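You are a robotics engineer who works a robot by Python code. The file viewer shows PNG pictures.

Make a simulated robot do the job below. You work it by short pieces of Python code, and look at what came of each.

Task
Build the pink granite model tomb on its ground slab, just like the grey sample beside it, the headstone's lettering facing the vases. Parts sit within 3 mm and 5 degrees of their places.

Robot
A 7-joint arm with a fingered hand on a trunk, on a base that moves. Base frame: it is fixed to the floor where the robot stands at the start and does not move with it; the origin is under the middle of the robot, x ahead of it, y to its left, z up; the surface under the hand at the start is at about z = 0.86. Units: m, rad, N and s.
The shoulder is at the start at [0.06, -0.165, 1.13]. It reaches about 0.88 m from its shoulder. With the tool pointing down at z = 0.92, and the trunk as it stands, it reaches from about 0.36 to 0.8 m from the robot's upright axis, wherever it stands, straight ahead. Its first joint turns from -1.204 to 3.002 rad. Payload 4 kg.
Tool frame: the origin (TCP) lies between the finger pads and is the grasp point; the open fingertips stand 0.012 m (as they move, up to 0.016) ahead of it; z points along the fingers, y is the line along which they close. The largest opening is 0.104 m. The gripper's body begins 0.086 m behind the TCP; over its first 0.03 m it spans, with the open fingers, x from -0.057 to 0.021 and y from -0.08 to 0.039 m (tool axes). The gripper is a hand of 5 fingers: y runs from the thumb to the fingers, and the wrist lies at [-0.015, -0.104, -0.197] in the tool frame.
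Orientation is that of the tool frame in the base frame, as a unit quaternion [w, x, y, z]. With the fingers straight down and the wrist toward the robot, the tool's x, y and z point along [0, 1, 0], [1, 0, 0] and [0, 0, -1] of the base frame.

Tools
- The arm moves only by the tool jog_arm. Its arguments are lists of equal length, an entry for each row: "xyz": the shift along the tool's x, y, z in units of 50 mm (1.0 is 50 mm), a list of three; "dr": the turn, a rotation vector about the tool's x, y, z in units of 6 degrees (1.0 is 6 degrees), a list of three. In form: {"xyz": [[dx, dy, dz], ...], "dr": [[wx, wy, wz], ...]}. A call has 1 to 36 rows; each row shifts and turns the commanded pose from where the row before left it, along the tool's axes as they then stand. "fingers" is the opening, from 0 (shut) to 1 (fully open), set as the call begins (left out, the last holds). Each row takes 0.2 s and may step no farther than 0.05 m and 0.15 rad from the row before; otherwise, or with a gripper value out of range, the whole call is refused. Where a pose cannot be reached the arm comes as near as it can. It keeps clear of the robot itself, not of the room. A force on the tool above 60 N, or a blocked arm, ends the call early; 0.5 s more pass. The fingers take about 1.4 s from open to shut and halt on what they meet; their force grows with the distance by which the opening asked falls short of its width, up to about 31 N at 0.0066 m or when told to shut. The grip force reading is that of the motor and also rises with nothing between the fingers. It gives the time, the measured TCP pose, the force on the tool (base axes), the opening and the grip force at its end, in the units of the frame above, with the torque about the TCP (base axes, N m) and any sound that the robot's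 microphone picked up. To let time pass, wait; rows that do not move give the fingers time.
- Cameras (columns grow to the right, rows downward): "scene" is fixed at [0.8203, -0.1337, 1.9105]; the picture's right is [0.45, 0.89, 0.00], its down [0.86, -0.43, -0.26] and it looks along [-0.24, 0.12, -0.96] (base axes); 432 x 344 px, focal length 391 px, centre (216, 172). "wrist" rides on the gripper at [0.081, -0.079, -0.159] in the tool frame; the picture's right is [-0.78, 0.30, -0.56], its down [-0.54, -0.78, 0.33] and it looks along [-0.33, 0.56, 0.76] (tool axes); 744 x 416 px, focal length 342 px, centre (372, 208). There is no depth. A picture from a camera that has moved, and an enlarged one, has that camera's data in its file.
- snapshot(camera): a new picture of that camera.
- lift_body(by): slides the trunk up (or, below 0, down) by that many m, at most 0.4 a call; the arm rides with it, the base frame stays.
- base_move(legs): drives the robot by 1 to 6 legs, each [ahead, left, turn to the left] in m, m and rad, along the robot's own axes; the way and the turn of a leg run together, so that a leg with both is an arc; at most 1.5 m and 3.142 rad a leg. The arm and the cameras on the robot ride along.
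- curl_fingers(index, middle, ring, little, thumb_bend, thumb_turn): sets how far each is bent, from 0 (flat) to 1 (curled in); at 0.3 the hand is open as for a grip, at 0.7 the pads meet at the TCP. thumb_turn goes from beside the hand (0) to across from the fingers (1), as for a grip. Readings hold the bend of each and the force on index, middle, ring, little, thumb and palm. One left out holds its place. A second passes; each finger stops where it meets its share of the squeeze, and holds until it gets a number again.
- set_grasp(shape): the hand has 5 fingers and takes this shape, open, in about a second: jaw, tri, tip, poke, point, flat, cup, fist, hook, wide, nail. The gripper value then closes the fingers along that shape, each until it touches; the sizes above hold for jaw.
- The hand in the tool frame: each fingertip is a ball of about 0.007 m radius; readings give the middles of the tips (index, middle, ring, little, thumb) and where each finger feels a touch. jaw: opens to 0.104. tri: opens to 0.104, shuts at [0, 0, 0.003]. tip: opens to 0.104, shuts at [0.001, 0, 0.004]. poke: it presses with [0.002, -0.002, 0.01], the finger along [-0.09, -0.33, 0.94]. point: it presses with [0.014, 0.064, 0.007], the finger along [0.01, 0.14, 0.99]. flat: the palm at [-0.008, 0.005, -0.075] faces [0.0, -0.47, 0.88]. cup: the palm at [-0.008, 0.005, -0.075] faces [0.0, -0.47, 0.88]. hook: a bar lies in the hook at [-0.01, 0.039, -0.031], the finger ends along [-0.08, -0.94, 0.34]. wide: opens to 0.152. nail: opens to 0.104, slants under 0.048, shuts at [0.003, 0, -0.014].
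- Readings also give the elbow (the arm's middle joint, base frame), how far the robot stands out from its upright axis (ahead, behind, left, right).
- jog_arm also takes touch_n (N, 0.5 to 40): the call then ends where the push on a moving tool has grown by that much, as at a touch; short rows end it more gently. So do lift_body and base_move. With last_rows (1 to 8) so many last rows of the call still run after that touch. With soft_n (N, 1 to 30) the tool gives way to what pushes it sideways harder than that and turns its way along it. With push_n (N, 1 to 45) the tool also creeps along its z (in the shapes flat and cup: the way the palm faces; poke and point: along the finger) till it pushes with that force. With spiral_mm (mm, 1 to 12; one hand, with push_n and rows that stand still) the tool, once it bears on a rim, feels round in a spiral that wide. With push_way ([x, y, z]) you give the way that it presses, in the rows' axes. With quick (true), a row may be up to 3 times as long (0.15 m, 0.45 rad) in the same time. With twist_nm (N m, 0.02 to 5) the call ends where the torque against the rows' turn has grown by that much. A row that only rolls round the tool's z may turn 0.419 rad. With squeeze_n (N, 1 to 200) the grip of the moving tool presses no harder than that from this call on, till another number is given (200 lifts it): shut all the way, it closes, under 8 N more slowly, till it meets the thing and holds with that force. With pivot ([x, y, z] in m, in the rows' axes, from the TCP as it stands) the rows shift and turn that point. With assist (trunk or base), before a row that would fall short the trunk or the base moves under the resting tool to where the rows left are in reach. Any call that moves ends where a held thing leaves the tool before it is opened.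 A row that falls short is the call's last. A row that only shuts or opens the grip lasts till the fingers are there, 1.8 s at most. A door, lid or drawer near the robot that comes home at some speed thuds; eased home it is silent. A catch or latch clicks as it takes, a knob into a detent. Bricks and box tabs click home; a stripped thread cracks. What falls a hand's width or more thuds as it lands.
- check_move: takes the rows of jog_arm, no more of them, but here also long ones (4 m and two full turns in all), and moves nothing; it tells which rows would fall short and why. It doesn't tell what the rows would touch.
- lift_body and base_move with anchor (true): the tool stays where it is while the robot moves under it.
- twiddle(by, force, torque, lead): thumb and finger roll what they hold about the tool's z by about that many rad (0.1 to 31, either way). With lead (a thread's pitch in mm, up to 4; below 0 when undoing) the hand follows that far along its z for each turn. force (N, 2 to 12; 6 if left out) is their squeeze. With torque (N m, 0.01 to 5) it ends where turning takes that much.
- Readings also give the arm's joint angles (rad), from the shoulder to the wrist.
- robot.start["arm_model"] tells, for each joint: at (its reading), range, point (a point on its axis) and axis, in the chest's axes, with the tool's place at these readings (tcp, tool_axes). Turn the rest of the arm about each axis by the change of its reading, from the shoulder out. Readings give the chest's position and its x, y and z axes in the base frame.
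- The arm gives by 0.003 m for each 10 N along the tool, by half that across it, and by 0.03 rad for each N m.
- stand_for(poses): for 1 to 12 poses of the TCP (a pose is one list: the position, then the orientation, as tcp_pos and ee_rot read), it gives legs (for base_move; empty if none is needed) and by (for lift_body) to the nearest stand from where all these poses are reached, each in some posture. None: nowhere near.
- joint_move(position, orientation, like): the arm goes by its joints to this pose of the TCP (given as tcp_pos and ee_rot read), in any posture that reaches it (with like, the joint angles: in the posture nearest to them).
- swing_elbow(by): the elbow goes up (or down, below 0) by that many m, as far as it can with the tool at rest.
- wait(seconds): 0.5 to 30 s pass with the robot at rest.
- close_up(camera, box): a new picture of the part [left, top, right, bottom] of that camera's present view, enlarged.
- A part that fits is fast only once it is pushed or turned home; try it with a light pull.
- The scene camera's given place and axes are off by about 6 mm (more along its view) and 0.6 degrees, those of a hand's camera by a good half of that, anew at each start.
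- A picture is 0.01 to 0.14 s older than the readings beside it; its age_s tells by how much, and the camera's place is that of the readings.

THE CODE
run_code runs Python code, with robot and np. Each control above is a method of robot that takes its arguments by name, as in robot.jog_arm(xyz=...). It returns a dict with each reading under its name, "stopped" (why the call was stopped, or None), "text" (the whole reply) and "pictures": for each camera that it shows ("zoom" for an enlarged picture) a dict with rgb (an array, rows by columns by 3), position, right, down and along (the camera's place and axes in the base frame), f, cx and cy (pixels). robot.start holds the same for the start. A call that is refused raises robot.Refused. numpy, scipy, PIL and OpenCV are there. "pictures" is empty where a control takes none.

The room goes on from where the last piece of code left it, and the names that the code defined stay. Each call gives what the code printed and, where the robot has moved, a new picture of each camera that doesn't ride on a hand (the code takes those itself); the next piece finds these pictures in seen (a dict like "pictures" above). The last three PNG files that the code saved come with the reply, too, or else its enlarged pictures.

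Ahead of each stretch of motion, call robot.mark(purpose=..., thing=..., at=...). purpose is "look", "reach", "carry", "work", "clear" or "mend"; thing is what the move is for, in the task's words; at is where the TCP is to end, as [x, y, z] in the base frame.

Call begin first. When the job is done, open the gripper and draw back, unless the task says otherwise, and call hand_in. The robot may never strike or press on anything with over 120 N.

Request:
begin()

```text
The code runs in /workdir/runs/start0.
time_s: 0.0
tcp_pos: [0.6091, -0.1415, 1.0904]
ee_rot: [-0.001, 0.707, 0.707, 0.0]
contact_force: [0.2, -1.3, 0.3]
torque: [0.01, -0.01, -0.03]
gripper_width: 0.1036
grip_force: 0.0
shape: jaw
bend: [0.3, 0.3, 0.3, 0.3, 0.3, 0.97]
finger forces: [0.0, 0.0, 0.0, 0.1, 0.0, 0.1]
fingertips: [[0.0063, 0.0578, 0.0032], [-0.011, 0.0584, 0.0042], [-0.0286, 0.059, -0.0001], [-0.0432, 0.0572, -0.0193], [-0.0002, -0.0597, 0.002]]
joint angles: [1.555, 0.716, -1.056, 1.682, -2.049, 1.66, -2.327]
elbow: [0.3286, -0.3746, 1.1365]
trunk travel left (down, up): [-0.625, 0.285]
robot x, y, heading: [0.0033, 0.0044, 0.001]
stands out: [0.686, 0.24, 0.24, 0.457]
chest position: [0.0038, -0.0025, 1.1311]
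chest axes: [[1.0, 0.0, -0.0029], [0.0, 1.0, 0.0026], [0.0029, -0.0026, 1.0]]
at 0 s; pictures: scene
```

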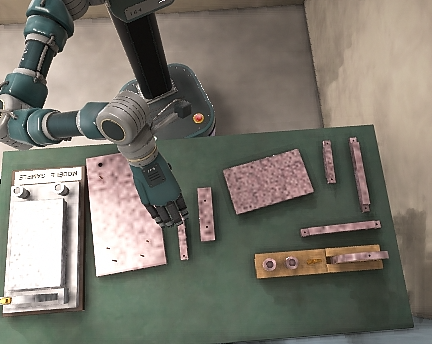

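```python
import json
from PIL import Image
print(robot.start.keys())
print(robot.start['arm_model'])
p=robot.start['pictures']['scene']
print({k:v for k,v in p.items() if k!='rgb'})
def save(p,name,s=1):
    im=Image.fromarray(np.asarray(p['rgb']).astype(np.uint8))
    if s!=1: im=im.resize((int(im.width*s),int(im.height*s)),Image.LANCZOS)
    im.save(name)
r=robot.close_up(camera='scene',box=[0,140,200,330]); z1=r['pictures']['zoom']; print(z1['rgb'].shape,{k:v for k,v in z1.items() if k!='rgb'})
save(z1,'z1.png')
r=robot.close_up(camera='scene',box=[200,120,420,310]); z2=r['pictures']['zoom']; save(z2,'z2.png')
r=robot.snapshot(camera='wrist'); w0=r['pictures']['wrist']; save(w0,'w0.png'); print({k:v for k,v in w0.items() if k!='rgb'})
```

```text
dict_keys(['stopped', 'text', 'time_s', 'tcp_pos', 'ee_rot', 'contact_force', 'torque', 'gripper_width', 'grip_force', 'shape', 'bend', 'finger forces', 'fingertips', 'joint angles', 'elbow', 'trunk travel left (down, up)', 'robot x, y, heading', 'stands out', 'chest position', 'chest axes', 'pictures', 'arm_model'])
{'at': [1.55456, 0.71541, -1.05575, 1.6825, -2.04937, 1.65928, -2.3267], 'range': [[-1.15192, 2.96706], [-0.40143, 2.56563], [-2.56563, 2.56563], [0.03491, 2.51327], [-2.86234, 2.86234], [-2.00713, 2.00713], [-3.00197, 3.00197]], 'point': [[0.0567, -0.0921, 0.0003], [0.0567, -0.1621, 0.0005], [0.1337, -0.229, -0.0004], [0.3249, -0.372, 0.0073], [0.3913, -0.3091, 0.0575], [0.4979, -0.1509, 0.1622], [0.5312, -0.151, 0.1184]], 'axis': [[0.0, -1.0, 0.0026], [-0.0133, -0.0026, -0.9999], [0.7547, -0.656, -0.0084], [-0.3115, -0.3695, 0.8755], [0.4897, 0.7271, 0.4811], [-0.5794, 0.6837, -0.4436], [0.6056, -0.003, -0.7958]], 'slides': [False, False, False, False, False, False, False], 'tcp': [0.6032, -0.1366, -0.0346],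 'tool_axes': [[-0.0006, 1.0, -0.0042], [1.0, 0.0006, 0.0048], [0.0048, -0.0042, -1.0]]}
{'position': array([ 0.8203, -0.1337,  1.9105]), 'right': array([0.4466, 0.8947, 0.    ]), 'down': array([ 0.8629, -0.4307, -0.2643]), 'along': array([-0.2365,  0.118 , -0.9644]), 'f': 390.8, 'cx': 216.0, 'cy': 172.0, 'age_s': 0.04}
(344, 432, 3) {'position': array([ 0.8203, -0.1337,  1.9105]), 'right': array([0.4466, 0.8947, 0.    ]), 'down': array([ 0.8629, -0.4307, -0.2643]), 'along': array([-0.2365,  0.118 , -0.9644]), 'f': 707.5, 'cx': 391.1, 'cy': 57.9, 'age_s': 0.04}
{'position': array([ 0.5306, -0.0612,  1.25  ]), 'right': array([ 0.2974, -0.7763,  0.5558]), 'down': array([-0.7777, -0.5347, -0.3306]), 'along': array([ 0.5538, -0.334 , -0.7627]), 'f': 342.3, 'cx': 372.0, 'cy': 208.0, 'age_s': 0.036}
at 0 s; pictures: z1.png, z2.png, w0.png
```

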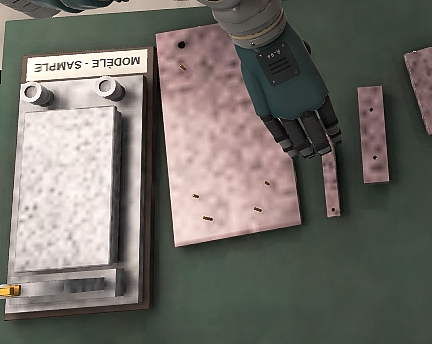

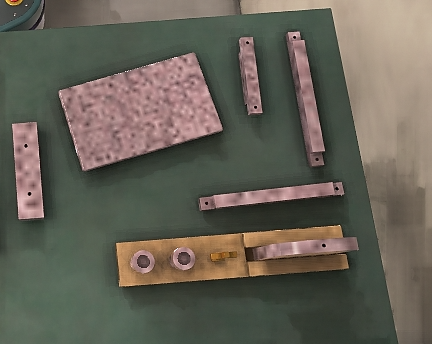

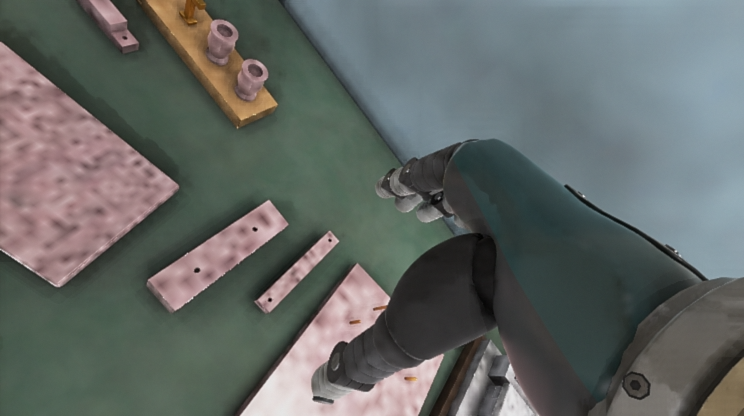

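```python
import cv2, pickle
def cam(p): return {k:(np.array(v) if k in('position','right','down','along') else v) for k,v in p.items()}
def mosaic(camera,box,zoom=5):
    # builds a virtual big picture
    W,H=(432,344) if camera=='scene' else (744,416)
    tw,th=W/zoom,H/zoom
    base=robot.snapshot(camera=camera)['pictures'][camera]
    l,t,r_,b=box
    out=np.zeros((int((b-t)*zoom),int((r_-l)*zoom),3),np.uint8)
    f=base['f']*zoom; cx=(base['cx']-l)*zoom; cy=(base['cy']-t)*zoom
    y=t
    while y<b:
        x=l
        while x<r_:
            x0=min(x,W-tw); y0=min(y,H-th)
            z=robot.close_up(camera=camera,box=[x0,y0,x0+tw,y0+th])['pictures']['zoom']
            s=f/z['f']
            M=np.array([[s,0,cx-s*z['cx']+0.5*(s-1)],[0,s,cy-s*z['cy']+0.5*(s-1)]])
            im=cv2.warpAffine(np.asarray(z['rgb']).astype(np.uint8),M,(out.shape[1],out.shape[0]),flags=cv2.INTER_LINEAR,borderMode=cv2.BORDER_REPLICATE)
            m=cv2.warpAffine(np.ones(z['rgb'].shape[:2],np.uint8),M,(out.shape[1],out.shape[0]),flags=cv2.INTER_NEAREST)
            out[m>0]=im[m>0]
            x+=tw-2
        y+=th-2
    p=dict(base); p.update(rgb=out,f=f,cx=cx,cy=cy)
    return p
mA=mosaic('scene',[0,145,220,325],6); save(mA,'mA.png')
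mB=mosaic('scene',[190,125,410,295],6); save(mB,'mB.png')
print(mA['rgb'].shape,mB['rgb'].shape)
```

```text
(1080, 1320, 3) (1020, 1320, 3)
at 0 s; pictures: mA.png, mB.png
```

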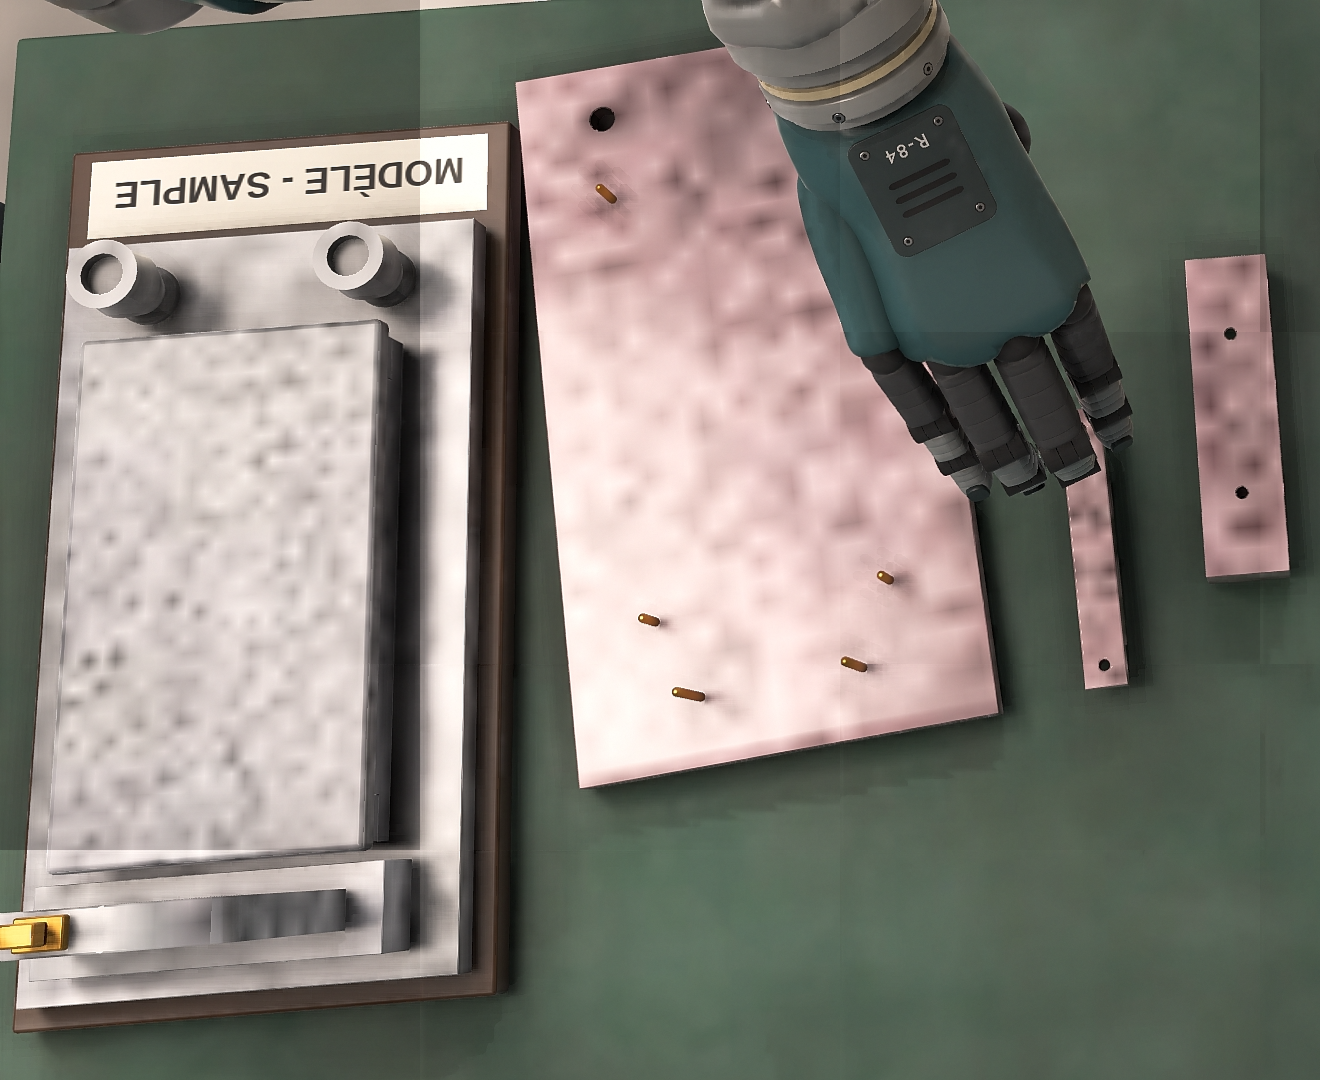

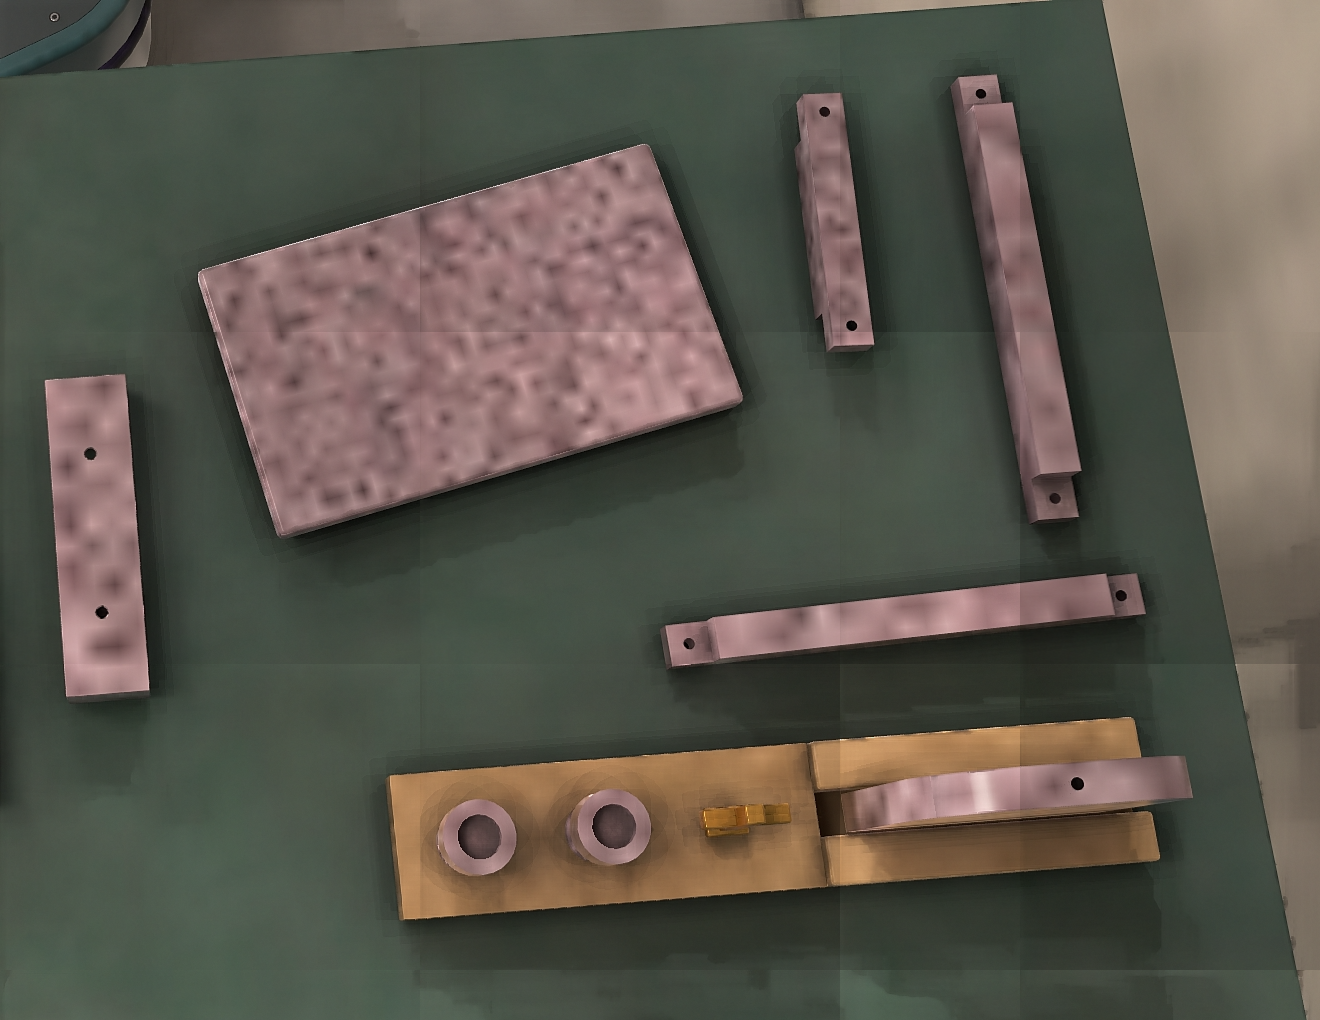

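```python
def ray(p,u,v):
    d=np.array(p['along'])+np.array(p['right'])*(u-p['cx'])/p['f']+np.array(p['down'])*(v-p['cy'])/p['f']
    return np.array(p['position']),d/np.linalg.norm(d)
def bp(p,u,v,z):
    o,d=ray(p,u,v); return o+d*(z-o[2])/d[2]
def proj(p,P):
    P=np.asarray(P,float)-np.array(p['position'])
    zz=P@np.array(p['along'])
    return np.stack([p['cx']+p['f']*(P@np.array(p['right']))/zz,p['cy']+p['f']*(P@np.array(p['down']))/zz],-1)
def tri(obs):
    A=np.zeros((3,3));b=np.zeros(3)
    for p,u,v in obs:
        o,d=ray(p,u,v); M=np.eye(3)-np.outer(d,d); A+=M; b+=M@o
    X=np.linalg.solve(A,b)
    res=[np.linalg.norm(np.cross(X-ray(*ob)[0],ray(*ob)[1])) for ob in obs]
    return X,np.array(res)
np.set_printoptions(precision=4,suppress=True,linewidth=160)
wA=mosaic('wrist',[0,0,480,416],3); save(wA,'wA.png')
for n,(u,v,z) in dict(slabA=(516,83,.875),slabB=(581,787,.875),slabC=(1001,712,.875),hole=(602,118,.875),pin1=(612,200,.875),pin2=(656,622,.875),pin3=(890,580,.875),pin4=(700,696,.875),pin5=(863,666,.875)).items():
    print(n,bp(mA,u,v,z))
for n,(u,v,z) in dict(t1=(0,77,.86),t2=(1102,0,.86),t3=(1306,1018,.86)).items():
    print(n,bp(mB,u,v,z))
```

```text
slabA [ 0.3715 -0.3126  0.875 ]
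slabB [ 0.6775 -0.4035  0.875 ]
slabC [ 0.7292 -0.2301  0.875 ]
hole [ 0.4049 -0.2834  0.875 ]
pin1 [ 0.4432 -0.294   0.875 ]
pin2 [ 0.6276 -0.3484  0.875 ]
pin3 [ 0.6565 -0.2501  0.875 ]
pin4 [ 0.6652 -0.3434  0.875 ]
pin5 [ 0.6849 -0.2755  0.875 ]
t1 [ 0.439  -0.0264  0.86  ]
t2 [0.64   0.4642 0.86  ]
t3 [1.0744 0.2892 0.86  ]
at 0 s; pictures: wA.png
```

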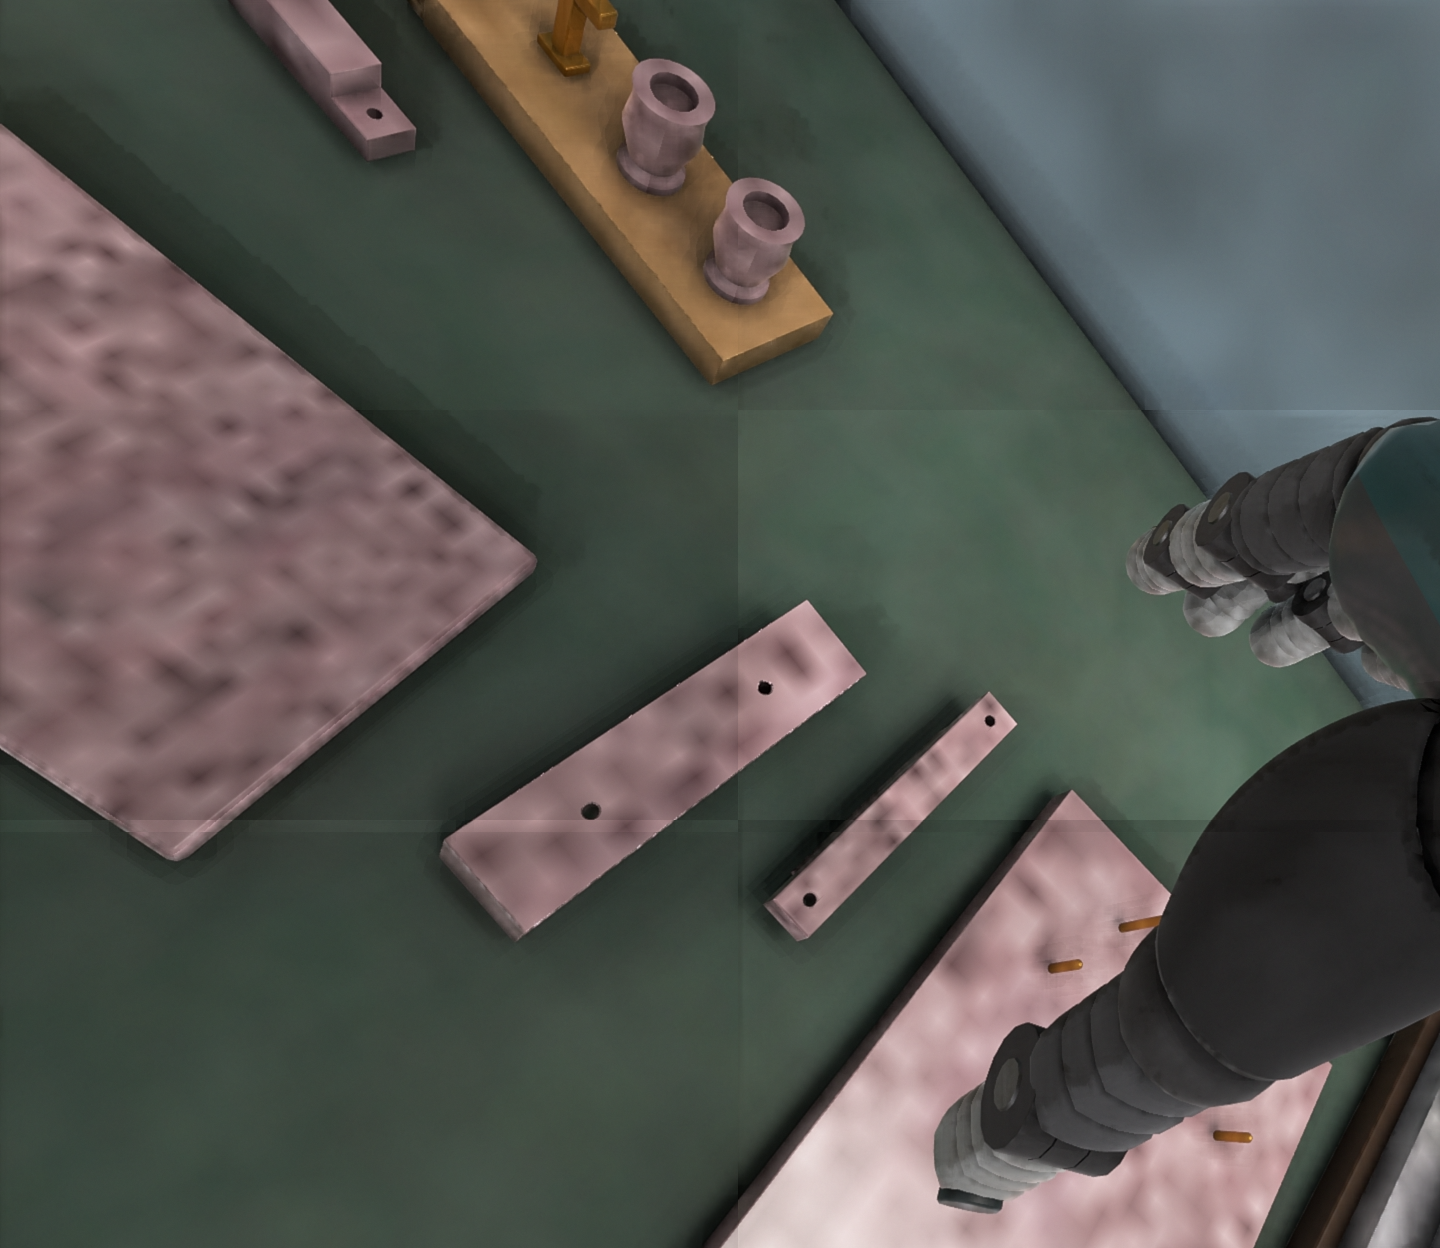

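```python
pairs=dict(
 pl_h1=[(mB,90,453),(wA,591,811)],pl_h2=[(mB,101,611),(wA,765,688)],
 pl_c1=[(mB,149,690),(wA,807,600)],pl_c2=[(mB,66,696),(wA,865,673)],pl_c3=[(mB,125,375),(wA,443,846)],
 sk1_h=[(mA,1104,665),(wA,990,720)],lk_h=[(mB,688,643),(wA,374,114)],lk_top=[(mB,720,658),(wA,381,63)],lk_top2=[(mB,714,617),(wA,331,73)],
 v1=[(mB,478,837),(wA,765,210)],v2=[(mB,612,826),(wA,674,92)],
 cov1=[(mB,202,272),(wA,176,852)],cov2=[(mB,284,534),(wA,535,562)],
 pin3tip=[(mA,882,575),(wA,1080,964)],pin3b=[(mA,890,580),(wA,1052,968)],pin2tip=[(mA,643,618),(wA,1249,1137)],pin2b=[(mA,656,622),(wA,1218,1136)],
 slabC=[(mA,1001,712),(wA,1072,791)],slabB=[(mA,581,787),(wA,1331,1064)],
 rack=[(mB,389,776),(wA,722,360)],rack2=[(mB,402,918),(wA,832,314)])
for n,o in pairs.items():
    X,res=tri(o); print(n,X,res)
```

```text
pl_h1 [ 0.6218 -0.0708  0.8642] [0.0025 0.0025]
pl_h2 [ 0.6888 -0.0983  0.8702] [0.0027 0.0027]
pl_c1 [ 0.7295 -0.0947  0.871 ] [0.0027 0.0027]
pl_c2 [ 0.7153 -0.1287  0.8715] [0.0029 0.0029]
pl_c3 [ 0.5942 -0.0393  0.8525] [0.0023 0.0023]
sk1_h [ 0.7289 -0.1857  0.8684] [0.0037 0.0037]
lk_h [0.8179 0.134  0.8538] [0.0001 0.0001]
lk_top [0.83   0.1399 0.8669] [0.0002 0.0002]
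lk_top2 [0.8132 0.1467 0.8661] [0.0003 0.0003]
v1 [0.8487 0.0008 0.9097] [0.0009 0.0009]
v2 [0.8697 0.0529 0.9101] [0.0007 0.0007]
cov1 [0.5636 0.018  0.8413] [0.0008 0.0008]
cov2 [ 0.6932 -0.0074  0.8528] [0.0021 0.0021]
pin3tip [ 0.6509 -0.2552  0.8844] [0.0052 0.0052]
pin3b [ 0.651  -0.2555  0.862 ] [0.0051 0.0051]
pin2tip [ 0.6211 -0.3536  0.8878] [0.0058 0.0058]
pin2b [ 0.621  -0.3539  0.8671] [0.0062 0.0062]
slabC [ 0.7251 -0.236   0.8609] [0.0053 0.0053]
slabB [ 0.6719 -0.4092  0.8671] [0.0056 0.0056]
rack [ 0.8097 -0.0156  0.8614] [0.0014 0.0014]
rack2 [ 0.8651 -0.0395  0.8636] [0.0018 0.0018]
at 0 s; pictures: none, as the robot has not moved
```

```python
from scipy.spatial.transform import Rotation as Rot
from scipy.optimize import least_squares
def q2R(q): return Rot.from_quat([q[1],q[2],q[3],q[0]]).as_matrix()
def R2q(R):
    q=Rot.from_matrix(R).as_quat(); return [float(q[3]),float(q[0]),float(q[1]),float(q[2])]
def Rdown(deg):
    a=np.radians(deg); y=np.array([np.cos(a),np.sin(a),0]); z=np.array([0,0,-1.]); return np.stack([np.cross(y,z),y,z],1)
AM=robot.start['arm_model']; q0=np.array(AM['at']); rng=np.array(AM['range']); PT=np.array(AM['point']); AX=np.array(AM['axis']); AX/=np.linalg.norm(AX,axis=1)[:,None]
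TA=np.array(AM['tool_axes']).T
def fk(q,full=False):
    R=np.eye(3); t=np.zeros(3); pts=[]; axs=[]
    for i in range(7):
        pts.append(R@PT[i]+t); axs.append(R@AX[i])
        Ri=Rot.from_rotvec(AX[i]*(q[i]-q0[i])).as_matrix()
        t=t+R@(PT[i]-Ri@PT[i]); R=R@Ri
    p=R@np.array(AM['tcp'])+t
    return (p,R@TA,np.array(pts),np.array(axs)) if full else (p,R@TA)
def ik(p,R,qi,chest,hd):
    Rc=Rot.from_euler('z',hd).as_matrix(); pl=Rc.T@(np.array(p)-chest); Rl=Rc.T@R
    def f(q):
        a,b=fk(q); return np.r_[(a-pl)*100,Rot.from_matrix(b@Rl.T).as_rotvec()*30,0.05*(q-qi)]
    s=least_squares(f,np.clip(qi,rng[:,0]+.06,rng[:,1]-.06),bounds=(rng[:,0]+.05,rng[:,1]-.05),max_nfev=60)
    return s.x,np.linalg.norm(s.fun[:6])
zt=0.86
C={}
for n,(m,u,v,z) in dict(lkA1=(mB,688,643,.87),lkA2=(mB,1121,595,.87),lkB1=(mB,981,93,.87),lkB2=(mB,1055,498,.87),sk21=(mB,824,111,.88),sk22=(mB,851,325,.88),pl1=(mB,90,453,.88),pl2=(mB,101,611,.88),
   hs=(mB,1077,783,.99),cr=(mB,725,820,.88),v1=(mB,478,837,.92),v2=(mB,612,826,.92),c1=(mB,200,272,.88),c2=(mB,284,534,.88),c3=(mB,742,400,.88),c4=(mB,649,144,.88)).items():
    C[n]=bp(m,u,v,z); print(n,C[n])
def hd(a,b): d=b-a; return np.degrees(np.arctan2(d[1],d[0])),np.linalg.norm(d[:2])
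print(hd(C['lkA1'],C['lkA2']),hd(C['lkB1'],C['lkB2']),hd(C['sk21'],C['sk22']),hd(C['pl1'],C['pl2']),hd(C['c1'],C['c2']),hd(C['c1'],C['c4']))
poses={'lkB':((C['lkB1']+C['lkB2'])/2,68),'lkA':((C['lkA1']+C['lkA2'])/2,-21),'sk2':((C['sk21']+C['sk22'])/2,68),'pl':((C['pl1']+C['pl2'])/2,68),'sk1':([.68,-.16,.88],68),
 'cov':((C['c1']+C['c3'])/2,-12),'hs':(C['hs'],-22),'v1':(C['v1'],-22),'Pl1':([.535,-.32,.89],73.5),'Pl2':([.563,-.225,.89],73.5),'Ps1':([.457,-.245,.89],-16.5),'Ps2':([.642,-.3,.89],-16.5),'Phs':([.675,-.31,1.05],-16.5),'Pv':([.405,-.283,.92],-16.5)}
print(robot.stand_for(poses=[list(map(float,p))+R2q(Rdown(a)) for n,(p,a) in list(poses.items()) if n not in('pl','sk1')])['text'])
U=np.array([.925,-.379,0]);W=np.array([.379,.925,0])
for (u,w,h) in [(0.10,0.35,-22.3),(0.10,0.42,-22.3),(0.12,0.3,-22.3),(0.12,0.38,-22.3)]:
    ch=U*u+W*w+[0,0,1.131]; print('stand',u,w,h,ch)
    for n,(p,a) in poses.items():
        q,e=ik(p,Rdown(a),q0,ch,np.radians(h)); print('  ',n,np.round(q,2),round(e,2))
```

```text
lkA1 [0.8179 0.13   0.87  ]
lkA2 [0.8853 0.3125 0.87  ]
lkB1 [0.656  0.3821 0.87  ]
lkB2 [0.8353 0.3097 0.87  ]
sk21 [0.6325 0.3071 0.88  ]
sk22 [0.7264 0.2653 0.88  ]
pl1 [ 0.6253 -0.0694  0.88  ]
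pl2 [ 0.6908 -0.0961  0.88  ]
hs [0.9315 0.2066 0.99  ]
cr [0.8905 0.1038 0.88  ]
v1 [0.8483 0.0003 0.92  ]
v2 [0.8691 0.0518 0.92  ]
c1 [0.5723 0.0125 0.88  ]
c2 [ 0.6964 -0.0086  0.88  ]
c3 [0.7344 0.2035 0.88  ]
c4 [0.6103 0.2263 0.88  ]
(np.float64(69.72607533897626), np.float64(0.19462662546690915)) (np.float64(-21.98886770191462), np.float64(0.19332445906254173)) (np.float64(-24.00801995374058), np.float64(0.10276025838393048)) (np.float64(-22.182731782903815), np.float64(0.07068485498751499)) (np.float64(-9.621499509887089), np.float64(0.12583111350197215)) (np.float64(79.93618153043938), np.float64(0.21716619315235625))
legs: [[0.3, 0.15, 0.0]]
by: 0.1
stand 0.1 0.35 -22.3 [0.2252 0.2858 1.131 ]
   lkB [ 1.8  -0.   -2.04  1.63 -1.57  0.44 -2.95] 4.68
   lkA [ 1.29 -0.02 -1.38  1.29 -2.5   1.45 -1.9 ] 0.0
   sk2 [ 1.91  0.18 -2.12  1.89 -1.57  0.37 -2.95] 3.11
   pl [ 2.03  0.81 -2.52  2.03 -2.11  0.23 -2.95] 16.32
   sk1 [ 1.95  0.88 -2.52  1.87 -2.26  0.11 -2.95] 20.01
   cov [ 1.14  0.63 -1.3   2.2  -2.47  1.58 -1.9 ] 0.0
   hs [ 1.56 -0.22 -1.29  0.77 -2.31  1.38 -2.18] 0.0
   v1 [ 1.34  0.41 -1.24  1.37 -2.33  1.34 -2.23] 0.0
   Pl1 [ 1.36  0.77 -2.52  0.08 -2.81 -1.94 -2.27] 11.99
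   Pl2 [ 1.37  0.63 -2.52  0.08 -2.81 -1.96 -2.15] 13.61
   Ps1 [ 1.35  1.78 -1.53  2.07 -1.77  0.76 -2.87] 0.0
   Ps2 [ 1.16  1.19 -1.15  1.48 -1.83  0.96 -2.95] 0.0
   Phs [ 1.91  1.08 -1.74  1.33 -1.57  1.1  -2.95] 1.13
   Pv [ 0.68  2.   -1.02  2.07 -1.57  0.52 -2.95] 2.38
stand 0.1 0.42 -22.3 [0.2517 0.3506 1.131 ]
   lkB [ 1.91  0.13 -2.17  1.8  -1.57  0.31 -2.95] 4.74
   lkA [ 1.26  0.18 -1.35  1.48 -2.49  1.47 -1.93] 0.0
   sk2 [ 2.1   0.24 -2.37  2.04 -1.57  0.13 -2.95] 3.74
   pl [ 1.98  0.95 -2.52  2.01 -2.25  0.23 -2.95] 19.52
   sk1 [ 1.4   0.53 -2.52  0.08 -2.81 -1.78 -2.03] 10.51
   cov [ 1.11  0.87 -1.25  2.27 -2.41  1.45 -2.  ] 0.0
   hs [ 1.51  0.01 -1.27  1.05 -2.31  1.44 -2.16] 0.0
   v1 [ 1.31  0.56 -1.2   1.42 -2.28  1.3  -2.33] 0.0
   Pl1 [ 1.34  0.86 -2.52  0.08 -2.81 -1.91 -2.36] 12.23
   Pl2 [ 1.36  0.74 -2.52  0.08 -2.81 -1.96 -2.24] 12.45
   Ps1 [ 0.39  1.93 -0.84  1.95 -1.57  0.42 -2.95] 2.38
   Ps2 [ 1.91  1.22 -2.18  1.42 -1.57  0.65 -2.95] 2.8
   Phs [ 2.02  1.14 -1.9   1.32 -1.57  1.03 -2.95] 4.6
   Pv [ 0.49  2.05 -0.97  1.97 -1.57  0.38 -2.95] 5.78
stand 0.12 0.3 -22.3 [0.2247 0.232  1.131 ]
   lkB [ 1.74 -0.11 -1.96  1.53 -1.57  0.52 -2.95] 3.97
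   lkA [ 1.33 -0.14 -1.45  1.2  -2.47  1.45 -1.82] 0.0
   sk2 [ 1.81  0.1  -1.99  1.8  -1.57  0.5  -2.95] 1.9
   pl [ 2.06  0.73 -2.52  2.07 -2.02  0.22 -2.95] 13.65
   sk1 [ 2.    0.81 -2.52  1.96 -2.14  0.18 -2.95] 17.56
   cov [ 1.18  0.48 -1.37  2.18 -2.49  1.67 -1.78] 0.0
   hs [ 1.63 -0.35 -1.44  0.64 -2.16  1.32 -2.12] 0.0
   v1 [ 1.34  0.32 -1.27  1.4  -2.37  1.4  -2.13] 0.0
   Pl1 [ 1.35  0.72 -2.52  0.08 -2.81 -1.96 -2.22] 13.08
   Pl2 [ 1.97  1.06 -2.52  2.14 -2.36  0.35 -2.95] 23.28
   Ps1 [ 1.32  1.8  -1.52  2.24 -1.94  0.79 -2.65] 0.0
   Ps2 [ 1.14  1.21 -1.16  1.66 -1.95  0.99 -2.75] 0.0
   Phs [ 1.4   1.04 -0.97  1.48 -1.88  1.39 -2.88] 0.0
   Pv [ 0.85  2.03 -1.14  2.19 -1.58  0.57 -2.95] 0.11
stand 0.12 0.38 -22.3 [0.255 0.306 1.131]
   lkB [ 1.83  0.07 -2.06  1.73 -1.57  0.42 -2.95] 3.68
   lkA [ 1.27  0.09 -1.38  1.46 -2.51  1.51 -1.86] 0.0
   sk2 [ 1.97  0.24 -2.18  1.99 -1.57  0.32 -2.95] 2.4
   pl [ 2.03  0.89 -2.52  2.08 -2.16  0.28 -2.95] 17.27
   sk1 [ 1.93  0.96 -2.52  1.9  -2.33  0.12 -2.95] 20.96
   cov [ 1.11  0.74 -1.28  2.3  -2.46  1.57 -1.9 ] 0.0
   hs [ 1.52 -0.07 -1.29  1.03 -2.32  1.46 -2.1 ] 0.0
   v1 [ 1.31  0.51 -1.22  1.49 -2.32  1.36 -2.22] 0.0
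   Pl1 [ 1.34  0.83 -2.52  0.08 -2.81 -1.96 -2.33] 12.15
   Pl2 [ 1.35  0.7  -2.52  0.08 -2.81 -1.96 -2.21] 13.85
   Ps1 [ 0.53  1.95 -0.95  2.05 -1.57  0.44 -2.95] 0.51
   Ps2 [ 1.9   1.25 -2.14  1.51 -1.57  0.68 -2.95] 0.5
   Phs [ 1.97  1.16 -1.81  1.39 -1.57  1.09 -2.95] 2.11
   Pv [ 0.59  2.08 -1.05  2.08 -1.57  0.4  -2.95] 4.09
at 0 s; pictures: scene
```

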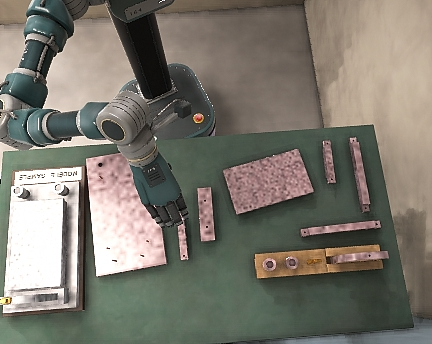

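```python
def jac(q):
    p,R,pts,axs=fk(q,True)
    return np.vstack([np.cross(axs,p-pts).T,axs.T]),p,R,pts
def ik2(p,R,qi,chest,h,it=80,pull=0.15):
    Rc=Rot.from_euler('z',h).as_matrix(); pl=Rc.T@(np.array(p)-chest); Rl=Rc.T@R
    q=np.array(qi,float); mid=rng.mean(1); half=(rng[:,1]-rng[:,0])/2
    for k in range(it):
        J,a,b,pts=jac(q); e=np.r_[pl-a,0.3*Rot.from_matrix(Rl@b.T).as_rotvec()]; J[3:]*=0.3
        Ji=J.T@np.linalg.inv(J@J.T+1e-4*np.eye(6))
        g=-((q-mid)/half)**5
        dq=Ji@e+(pull if k<it-10 else 0)*(np.eye(7)-Ji@J)@g
        dq*=min(1,0.3/np.abs(dq).max()); q=np.clip(q+dq,rng[:,0]+.03,rng[:,1]-.03)
    return q,np.linalg.norm(e),Rc@pts[3]+chest
qflip=q0+np.array([0,0,0,0,np.pi,-2*q0[5],np.pi])
for (u,w,h,zc) in [(0.11,0.36,-22.3,1.23)]:
    ch=U*u+W*w+[0,0,zc]; print('stand',u,w,h,ch)
    for n,(p,a) in poses.items():
        q,e,el=ik2(p,Rdown(a),qflip,ch,np.radians(h)); s=f'{n:4s} flip {np.round(q,2)} {e:.3f} {el[2]:.2f}'
        a2=a-180 if a>30 else a
        q,e,el=ik2(p,Rdown(a2),q0,ch,np.radians(h)); print(s,f'| {a2} {np.round(q,2)} {e:.3f} {el[2]:.2f}')
```

```text
stand 0.11 0.36 -22.3 [0.2382 0.2913 1.23  ]
lkB  flip [ 1.04  0.06 -1.38  1.39  1.24 -1.   -0.36] 0.000 1.06 | -112 [ 1.26 -0.37 -1.77  0.64 -1.89  1.97 -0.31] 0.156 1.13
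lkA  flip [ 1.12  0.   -1.44  1.25  0.49 -1.33  1.29] 0.000 1.09 | -21 [ 1.44 -0.03 -1.92  1.25 -2.28  1.11 -1.57] 0.000 1.18
sk2  flip [ 0.99  0.31 -1.36  1.74  1.2  -1.04 -0.27] 0.000 1.06 | -112 [ 1.5  -0.35 -2.    1.2  -1.5   1.81 -0.03] 0.000 1.20
pl   flip [ 0.91  0.86 -1.    1.41  1.77 -1.29 -1.24] 0.000 1.10 | -112 [ 1.58  0.54 -2.05  1.6  -1.88  1.67 -0.46] 0.000 1.22
sk1  flip [ 1.    0.77 -0.98  1.04  1.79 -1.43 -1.48] 0.000 1.10 | -112 [ 1.52  0.6  -1.98  1.4  -1.97  1.62 -0.69] 0.000 1.21
cov  flip [ 0.94  0.67 -1.4   2.13  0.43 -1.41  1.26] 0.000 1.07 | -12 [ 1.3   0.66 -1.8   2.13 -2.63  1.28 -1.61] 0.000 1.15
hs   flip [ 1.42 -0.14 -1.43  0.9   0.79 -1.27  1.1 ] 0.000 1.18 | -22 [ 1.6  -0.15 -1.79  0.9  -2.01  1.12 -1.92] 0.000 1.24
v1   flip [ 1.18  0.43 -1.29  1.37  0.69 -1.2   0.96] 0.000 1.12 | -22 [ 1.5   0.44 -1.81  1.37 -2.2   0.97 -1.94] 0.000 1.20
Pl1  flip [ 1.05  0.98 -1.03  0.7   1.9  -1.7  -2.01] 0.000 1.14 | -106.5 [ 1.34  1.17 -1.69  1.61 -2.28  1.51 -1.09] 0.000 1.19
Pl2  flip [ 0.89  1.06 -0.96  1.19  1.93 -1.52 -1.68] 0.000 1.13 | -106.5 [ 1.45  1.04 -1.85  1.78 -2.21  1.64 -0.82] 0.000 1.20
Ps1  flip [ 0.63  1.72 -1.21  1.97  1.12 -0.38  0.48] 0.000 1.26 | -16.5 [ 0.13  1.78 -0.8   1.97 -2.11  0.28 -2.5 ] 0.000 1.29
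Ps2  flip [ 0.88  1.15 -1.05  1.41  1.24 -0.78  0.15] 0.000 1.14 | -16.5 [ 1.26  1.19 -1.58  1.41 -1.77  0.62 -2.92] 0.000 1.19
Phs  flip [ 1.24  1.11 -1.03  1.37  1.31 -1.13  0.11] 0.000 1.19 | -16.5 [ 1.53  1.15 -1.47  1.37 -1.68  0.99 -2.97] 0.011 1.23
Pv   flip [ 0.76  1.87 -1.34  1.93  1.66 -0.34 -0.08] 0.000 1.29 | -16.5 [ 1.    1.86 -1.51  1.92 -1.54  0.41 -2.97] 0.071 1.27
at 0 s; pictures: none, as the robot has not moved
```

```python
VIEWS={'mA':mA,'mB':mB,'wA':wA}
last=robot.start
def show(r,keys=('tcp_pos','ee_rot','contact_force','torque','gripper_width','grip_force','joint angles','elbow','stopped')):
    global last
    last=r
    for k in keys:
        if k in r: print(k,r[k],end='; ')
    print()
goal=U*0.115+W*0.31; th=np.radians(-22.3)
d=goal[:2]-np.array([0.0033,0.0044])
V=np.array([[np.sin(th)/th,-(1-np.cos(th))/th],[(1-np.cos(th))/th,np.sin(th)/th]])
leg=np.linalg.solve(V,d); print(goal,leg)
robot.mark(purpose='reach',thing='long kerb',at=[0.745,0.346,0.88])
r=robot.base_move(legs=[[float(leg[0]),float(leg[1]),float(th)]]); print(r['text']); last=r
wB=mosaic('wrist',[0,0,744,416],3); VIEWS['wB']=wB; save(wB,'wB.png',0.75)
```

```text
[0.2239 0.2432 0.    ] [0.1713 0.2787]
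time_s: 2.6
tcp_pos: [0.7317, -0.1318, 1.0903]
ee_rot: [-0.002, 0.833, 0.554, -0.001]
contact_force: [0.7, -0.5, 1.0]
torque: [0.02, -0.01, 0.01]
gripper_width: 0.1036
grip_force: 0.1
shape: jaw
bend: [0.3, 0.3, 0.3, 0.3, 0.3, 0.97]
finger forces: [0.1, 0.0, 0.0, 0.1, 0.1, 0.0]
fingertips: [[0.0063, 0.0578, 0.0032], [-0.011, 0.0584, 0.0042], [-0.0286, 0.059, -0.0001], [-0.0432, 0.0572, -0.0193], [-0.0002, -0.0597, 0.002]]
joint angles: [1.553, 0.714, -1.056, 1.681, -2.049, 1.658, -2.327]
elbow: [0.3828, -0.239, 1.1357]
trunk travel left (down, up): [-0.625, 0.285]
robot x, y, heading: [0.2273, 0.2374, -0.395]
stands out: [0.686, 0.24, 0.24, 0.456]
chest position: [0.228, 0.2317, 1.1302]
chest axes: [[0.9216, -0.388, -0.0031], [0.388, 0.9216, 0.0023], [0.0019, -0.0033, 1.0]]
at 3 s; pictures: scene, wB.png
```

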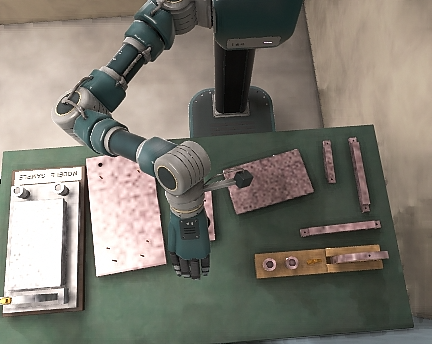

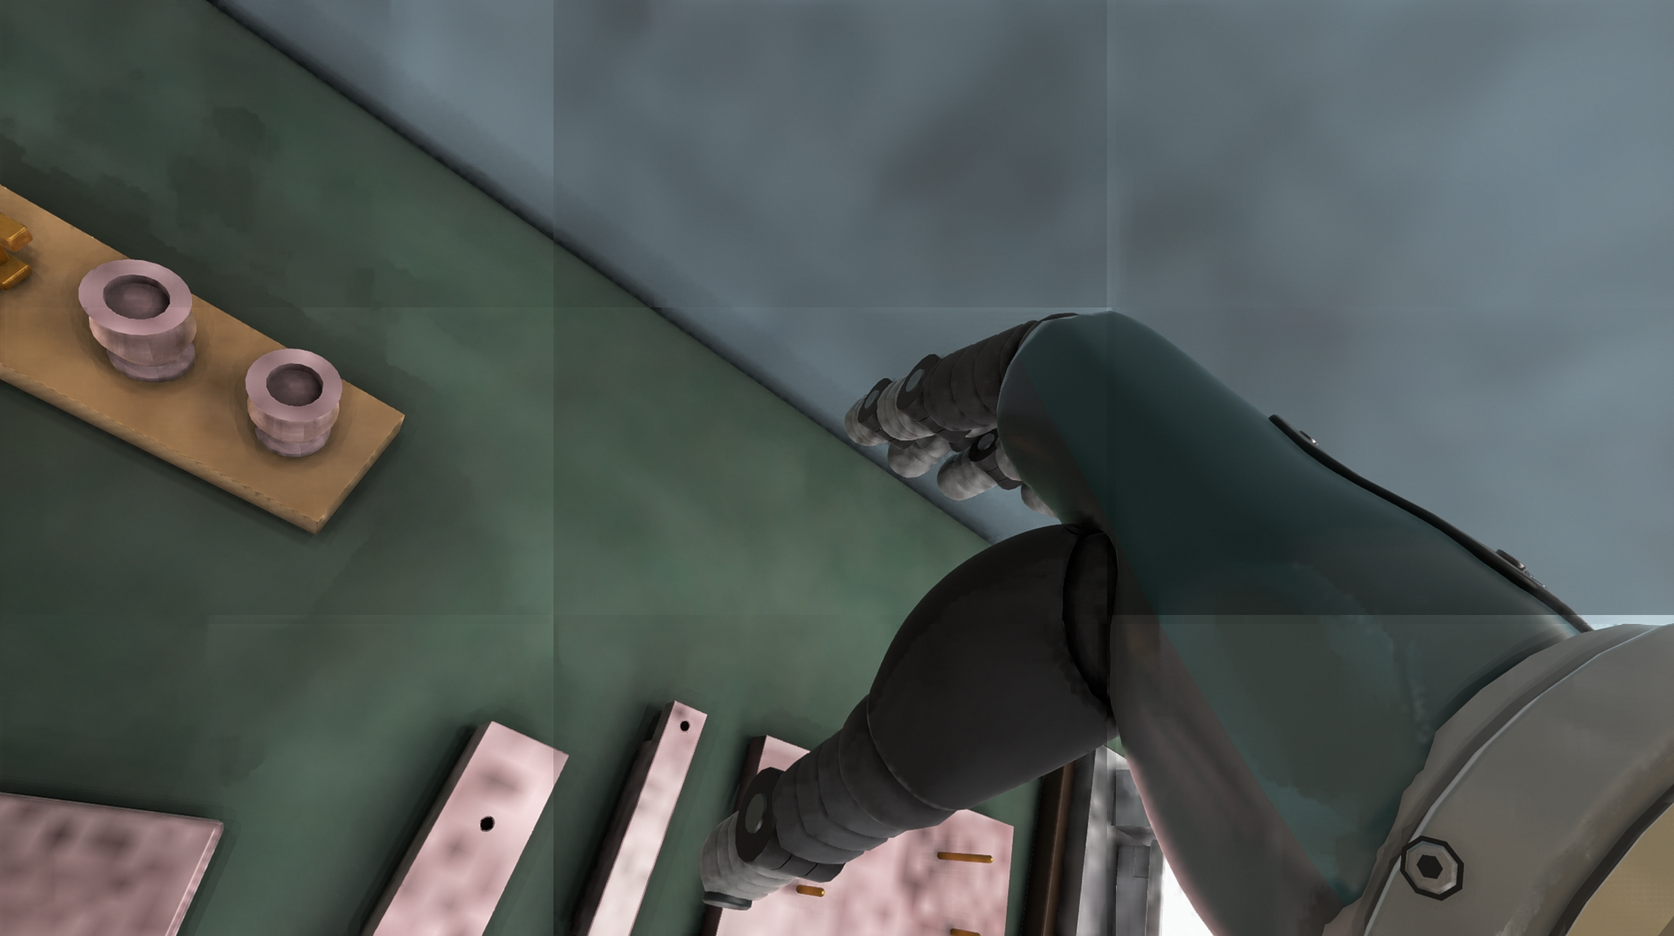

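```python
r=robot.lift_body(by=0.1); show(r); print(r['chest position'],r['robot x, y, heading'])
wC=mosaic('wrist',[0,0,744,416],3); VIEWS['wC']=wC; save(wC,'wC.png',0.75)
ch=np.array(r['chest position']); hdg=r['robot x, y, heading'][2]
qn=np.array(r['joint angles'])
Rc=Rot.from_euler('z',hdg).as_matrix()
for n,pt,a in [('lkB',[.745,.346,1.08],68),('lkB',[.72,.33,1.02],68),('lkA',[.83,.22,1.1],-20)]:
    q,e,el=ik2(pt,Rdown(a),qflip,ch,hdg); print(n,q,e,el)
    for s in np.linspace(0,1,9):
        p_,R_=fk(qn+(q-qn)*s); print('   ',Rc@p_+ch,Rc@R_[:,2])
```

```text
tcp_pos [0.7323, -0.1334, 1.1895]; ee_rot [-0.001, 0.833, 0.554, 0.0]; contact_force [0.0, 0.6, 0.4]; torque [0.0, 0.0, 0.01]; gripper_width 0.1036; grip_force 0.2; joint angles [1.539, 0.714, -1.045, 1.686, -2.059, 1.66, -2.327]; elbow [0.381, -0.2381, 1.2311]; stopped None; 
[0.2275, 0.231, 1.2335] [0.2277, 0.2376, -0.395]
lkB [ 1.5093 -0.0994 -1.3657  1.3693  1.5563 -1.1223 -0.1407] 2.1853132464603097e-16 [ 0.5481 -0.0207  1.2182]
    [ 0.7321 -0.1271  1.1952] [ 0.0028 -0.0038 -1.    ]
    [0.7555 0.0434 1.2097] [-0.027   0.5932 -0.8046]
    [0.7486 0.1714 1.2865] [-0.1556  0.9604 -0.2311]
    [0.7632 0.226  1.3814] [-0.0825  0.8908  0.4468]
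    [0.8216 0.2283 1.4295] [0.3119 0.5117 0.8006]
    [0.8945 0.2252 1.3916] [0.8034 0.1356 0.5799]
    [0.9242 0.2496 1.2813] [ 0.9968 -0.0253 -0.0759]
    [0.8711 0.2993 1.1564] [ 0.6765 -0.0074 -0.7365]
    [0.745 0.346 1.08 ] [ 0. -0. -1.]
lkB [ 1.3652 -0.0152 -1.3922  1.5193  1.413  -1.0921 -0.0932] 2.035186050985516e-16 [ 0.5347 -0.046   1.169 ]
    [ 0.7321 -0.1271  1.1952] [ 0.0028 -0.0038 -1.    ]
    [0.7526 0.0403 1.1981] [-0.0317  0.5823 -0.8124]
    [0.7432 0.1678 1.2615] [-0.1574  0.9542 -0.2545]
    [0.7547 0.2252 1.3446] [-0.0791  0.9066  0.4145]
    [0.8086 0.2303 1.3849] [0.3171 0.5507 0.7722]
    [0.8765 0.2268 1.3427] [0.8062 0.1819 0.5631]
    [0.9025 0.2469 1.2295] [ 0.9966  0.0097 -0.0822]
    [0.8474 0.29   1.1011] [ 0.6753  0.0084 -0.7375]
    [0.72 0.33 1.02] [ 0. -0. -1.]
lkA [ 1.7543 -0.0908 -1.6048  1.3282  1.1273 -1.4446  1.4133] 4.414284739108274e-16 [ 0.5427 -0.0209  1.2956]
    [ 0.7321 -0.1271  1.1952] [ 0.0028 -0.0038 -1.    ]
    [0.7735 0.0395 1.2219] [ 0.0768  0.6458 -0.7597]
    [0.7845 0.1622 1.3017] [ 0.0617  0.9915 -0.1147]
    [0.8108 0.2128 1.3867] [0.2532 0.8153 0.5207]
    [0.8661 0.2127 1.4205] [0.6647 0.3348 0.6679]
    [0.9228 0.2006 1.3801] [ 0.9694 -0.0739  0.2342]
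    [0.9431 0.1995 1.2862] [ 0.8803 -0.215  -0.4229]
    [0.9095 0.2096 1.1808] [ 0.4614 -0.1387 -0.8763]
    [0.83 0.22 1.1 ] [-0. -0. -1.]
at 4 s; pictures: scene, wC.png
```

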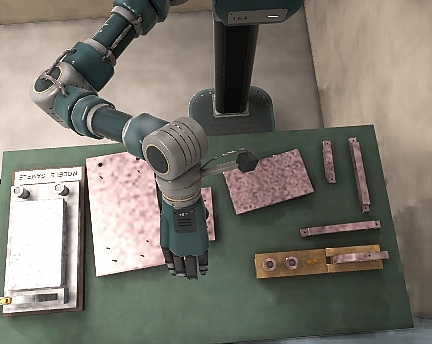

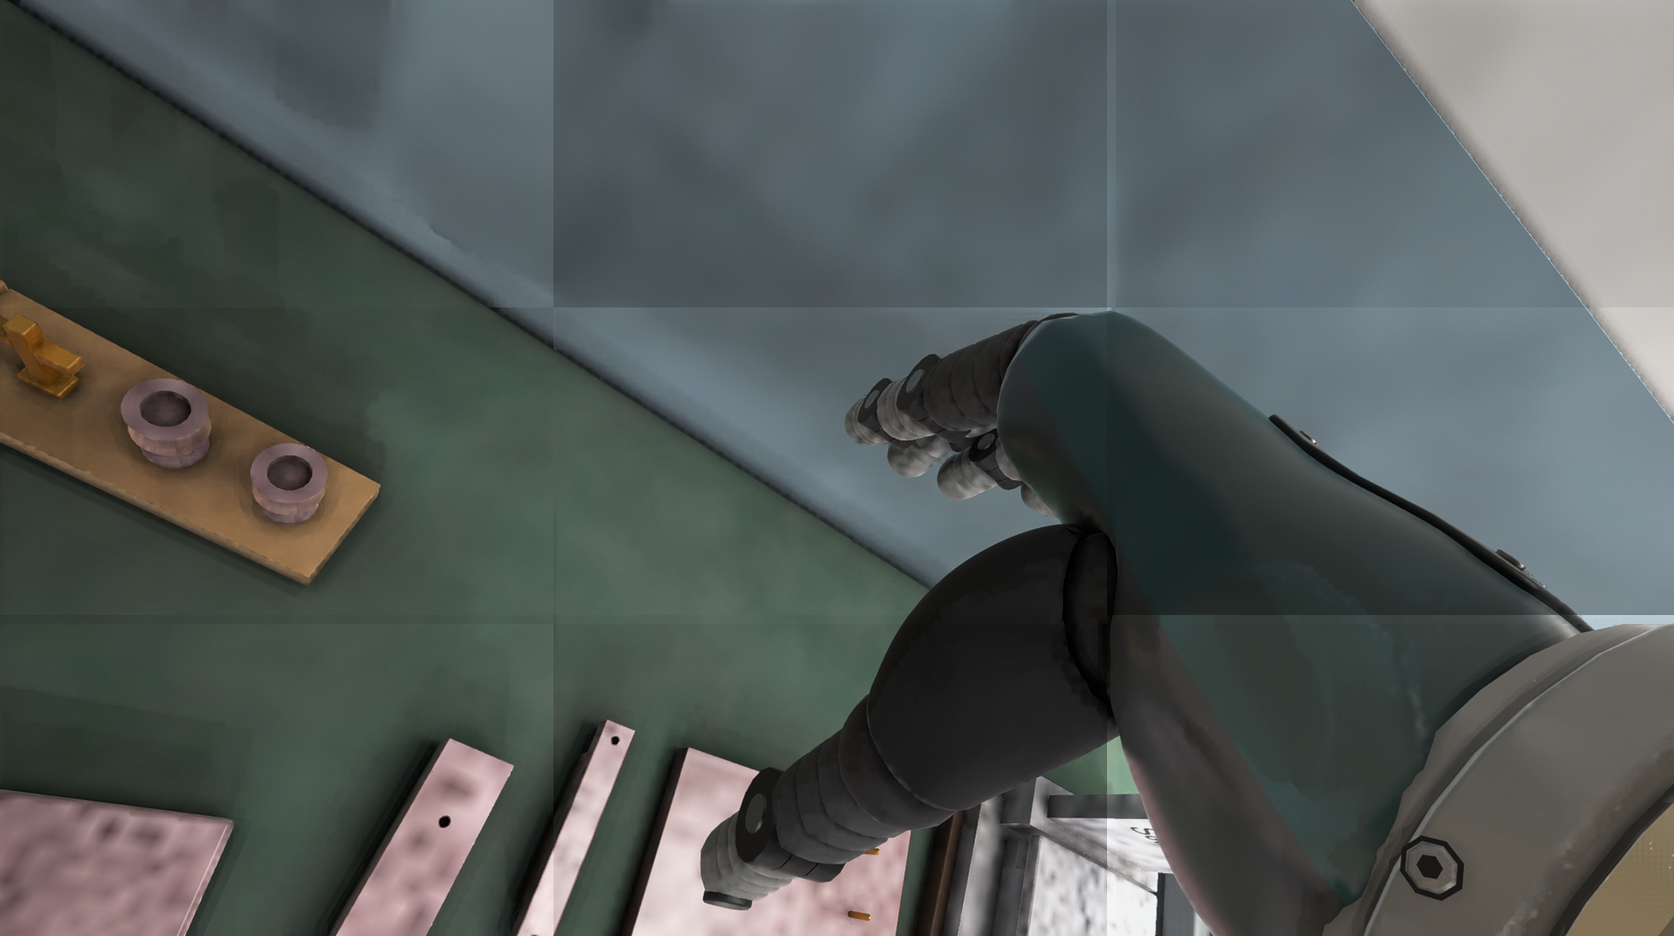

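```python
pt=[.735,.315,1.06]
q,e,el=ik2(pt,Rdown(68),qflip,ch,hdg); print(q,el)
robot.mark(purpose='reach',thing='long kerb',at=[0.745,0.346,0.88])
try:
    r=robot.joint_move(position=pt,orientation=R2q(Rdown(68)),like=[float(x) for x in q]); print(r['text']); last=r
    wD=mosaic('wrist',[0,0,744,416],3); VIEWS['wD']=wD; save(wD,'wD.png',0.75)
except robot.Refused as ex: print('refused',ex)
```

```text
[ 1.4462 -0.005  -1.3554  1.4726  1.5139 -1.1295 -0.1434] [ 0.5375 -0.051   1.1969]
time_s: 10.3
tcp_pos: [0.7352, 0.315, 1.0605]
ee_rot: [0.002, 0.191, 0.982, 0.001]
contact_force: [0.3, -0.7, 0.4]
torque: [-0.01, -0.01, 0.01]
gripper_width: 0.1037
grip_force: 0.0
shape: jaw
bend: [0.3, 0.3, 0.3, 0.3, 0.3, 0.97]
finger forces: [0.0, 0.0, 0.0, 0.1, 0.1, 0.0]
fingertips: [[0.0063, 0.0578, 0.0032], [-0.011, 0.0584, 0.0042], [-0.0286, 0.059, -0.0001], [-0.0432, 0.0572, -0.0193], [-0.0002, -0.0597, 0.002]]
joint angles: [1.433, -0.012, -1.335, 1.482, 1.487, -1.15, -0.134]
elbow: [0.5332, -0.0494, 1.1913]
trunk travel left (down, up): [-0.725, 0.185]
robot x, y, heading: [0.2277, 0.2376, -0.395]
stands out: [0.501, 0.24, 0.348, 0.24]
chest position: [0.2285, 0.2336, 1.2322]
chest axes: [[0.9215, -0.3883, -0.0029], [0.3883, 0.9215, 0.0003], [0.0025, -0.0014, 1.0]]
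at 10 s; pictures: scene, wD.png
```

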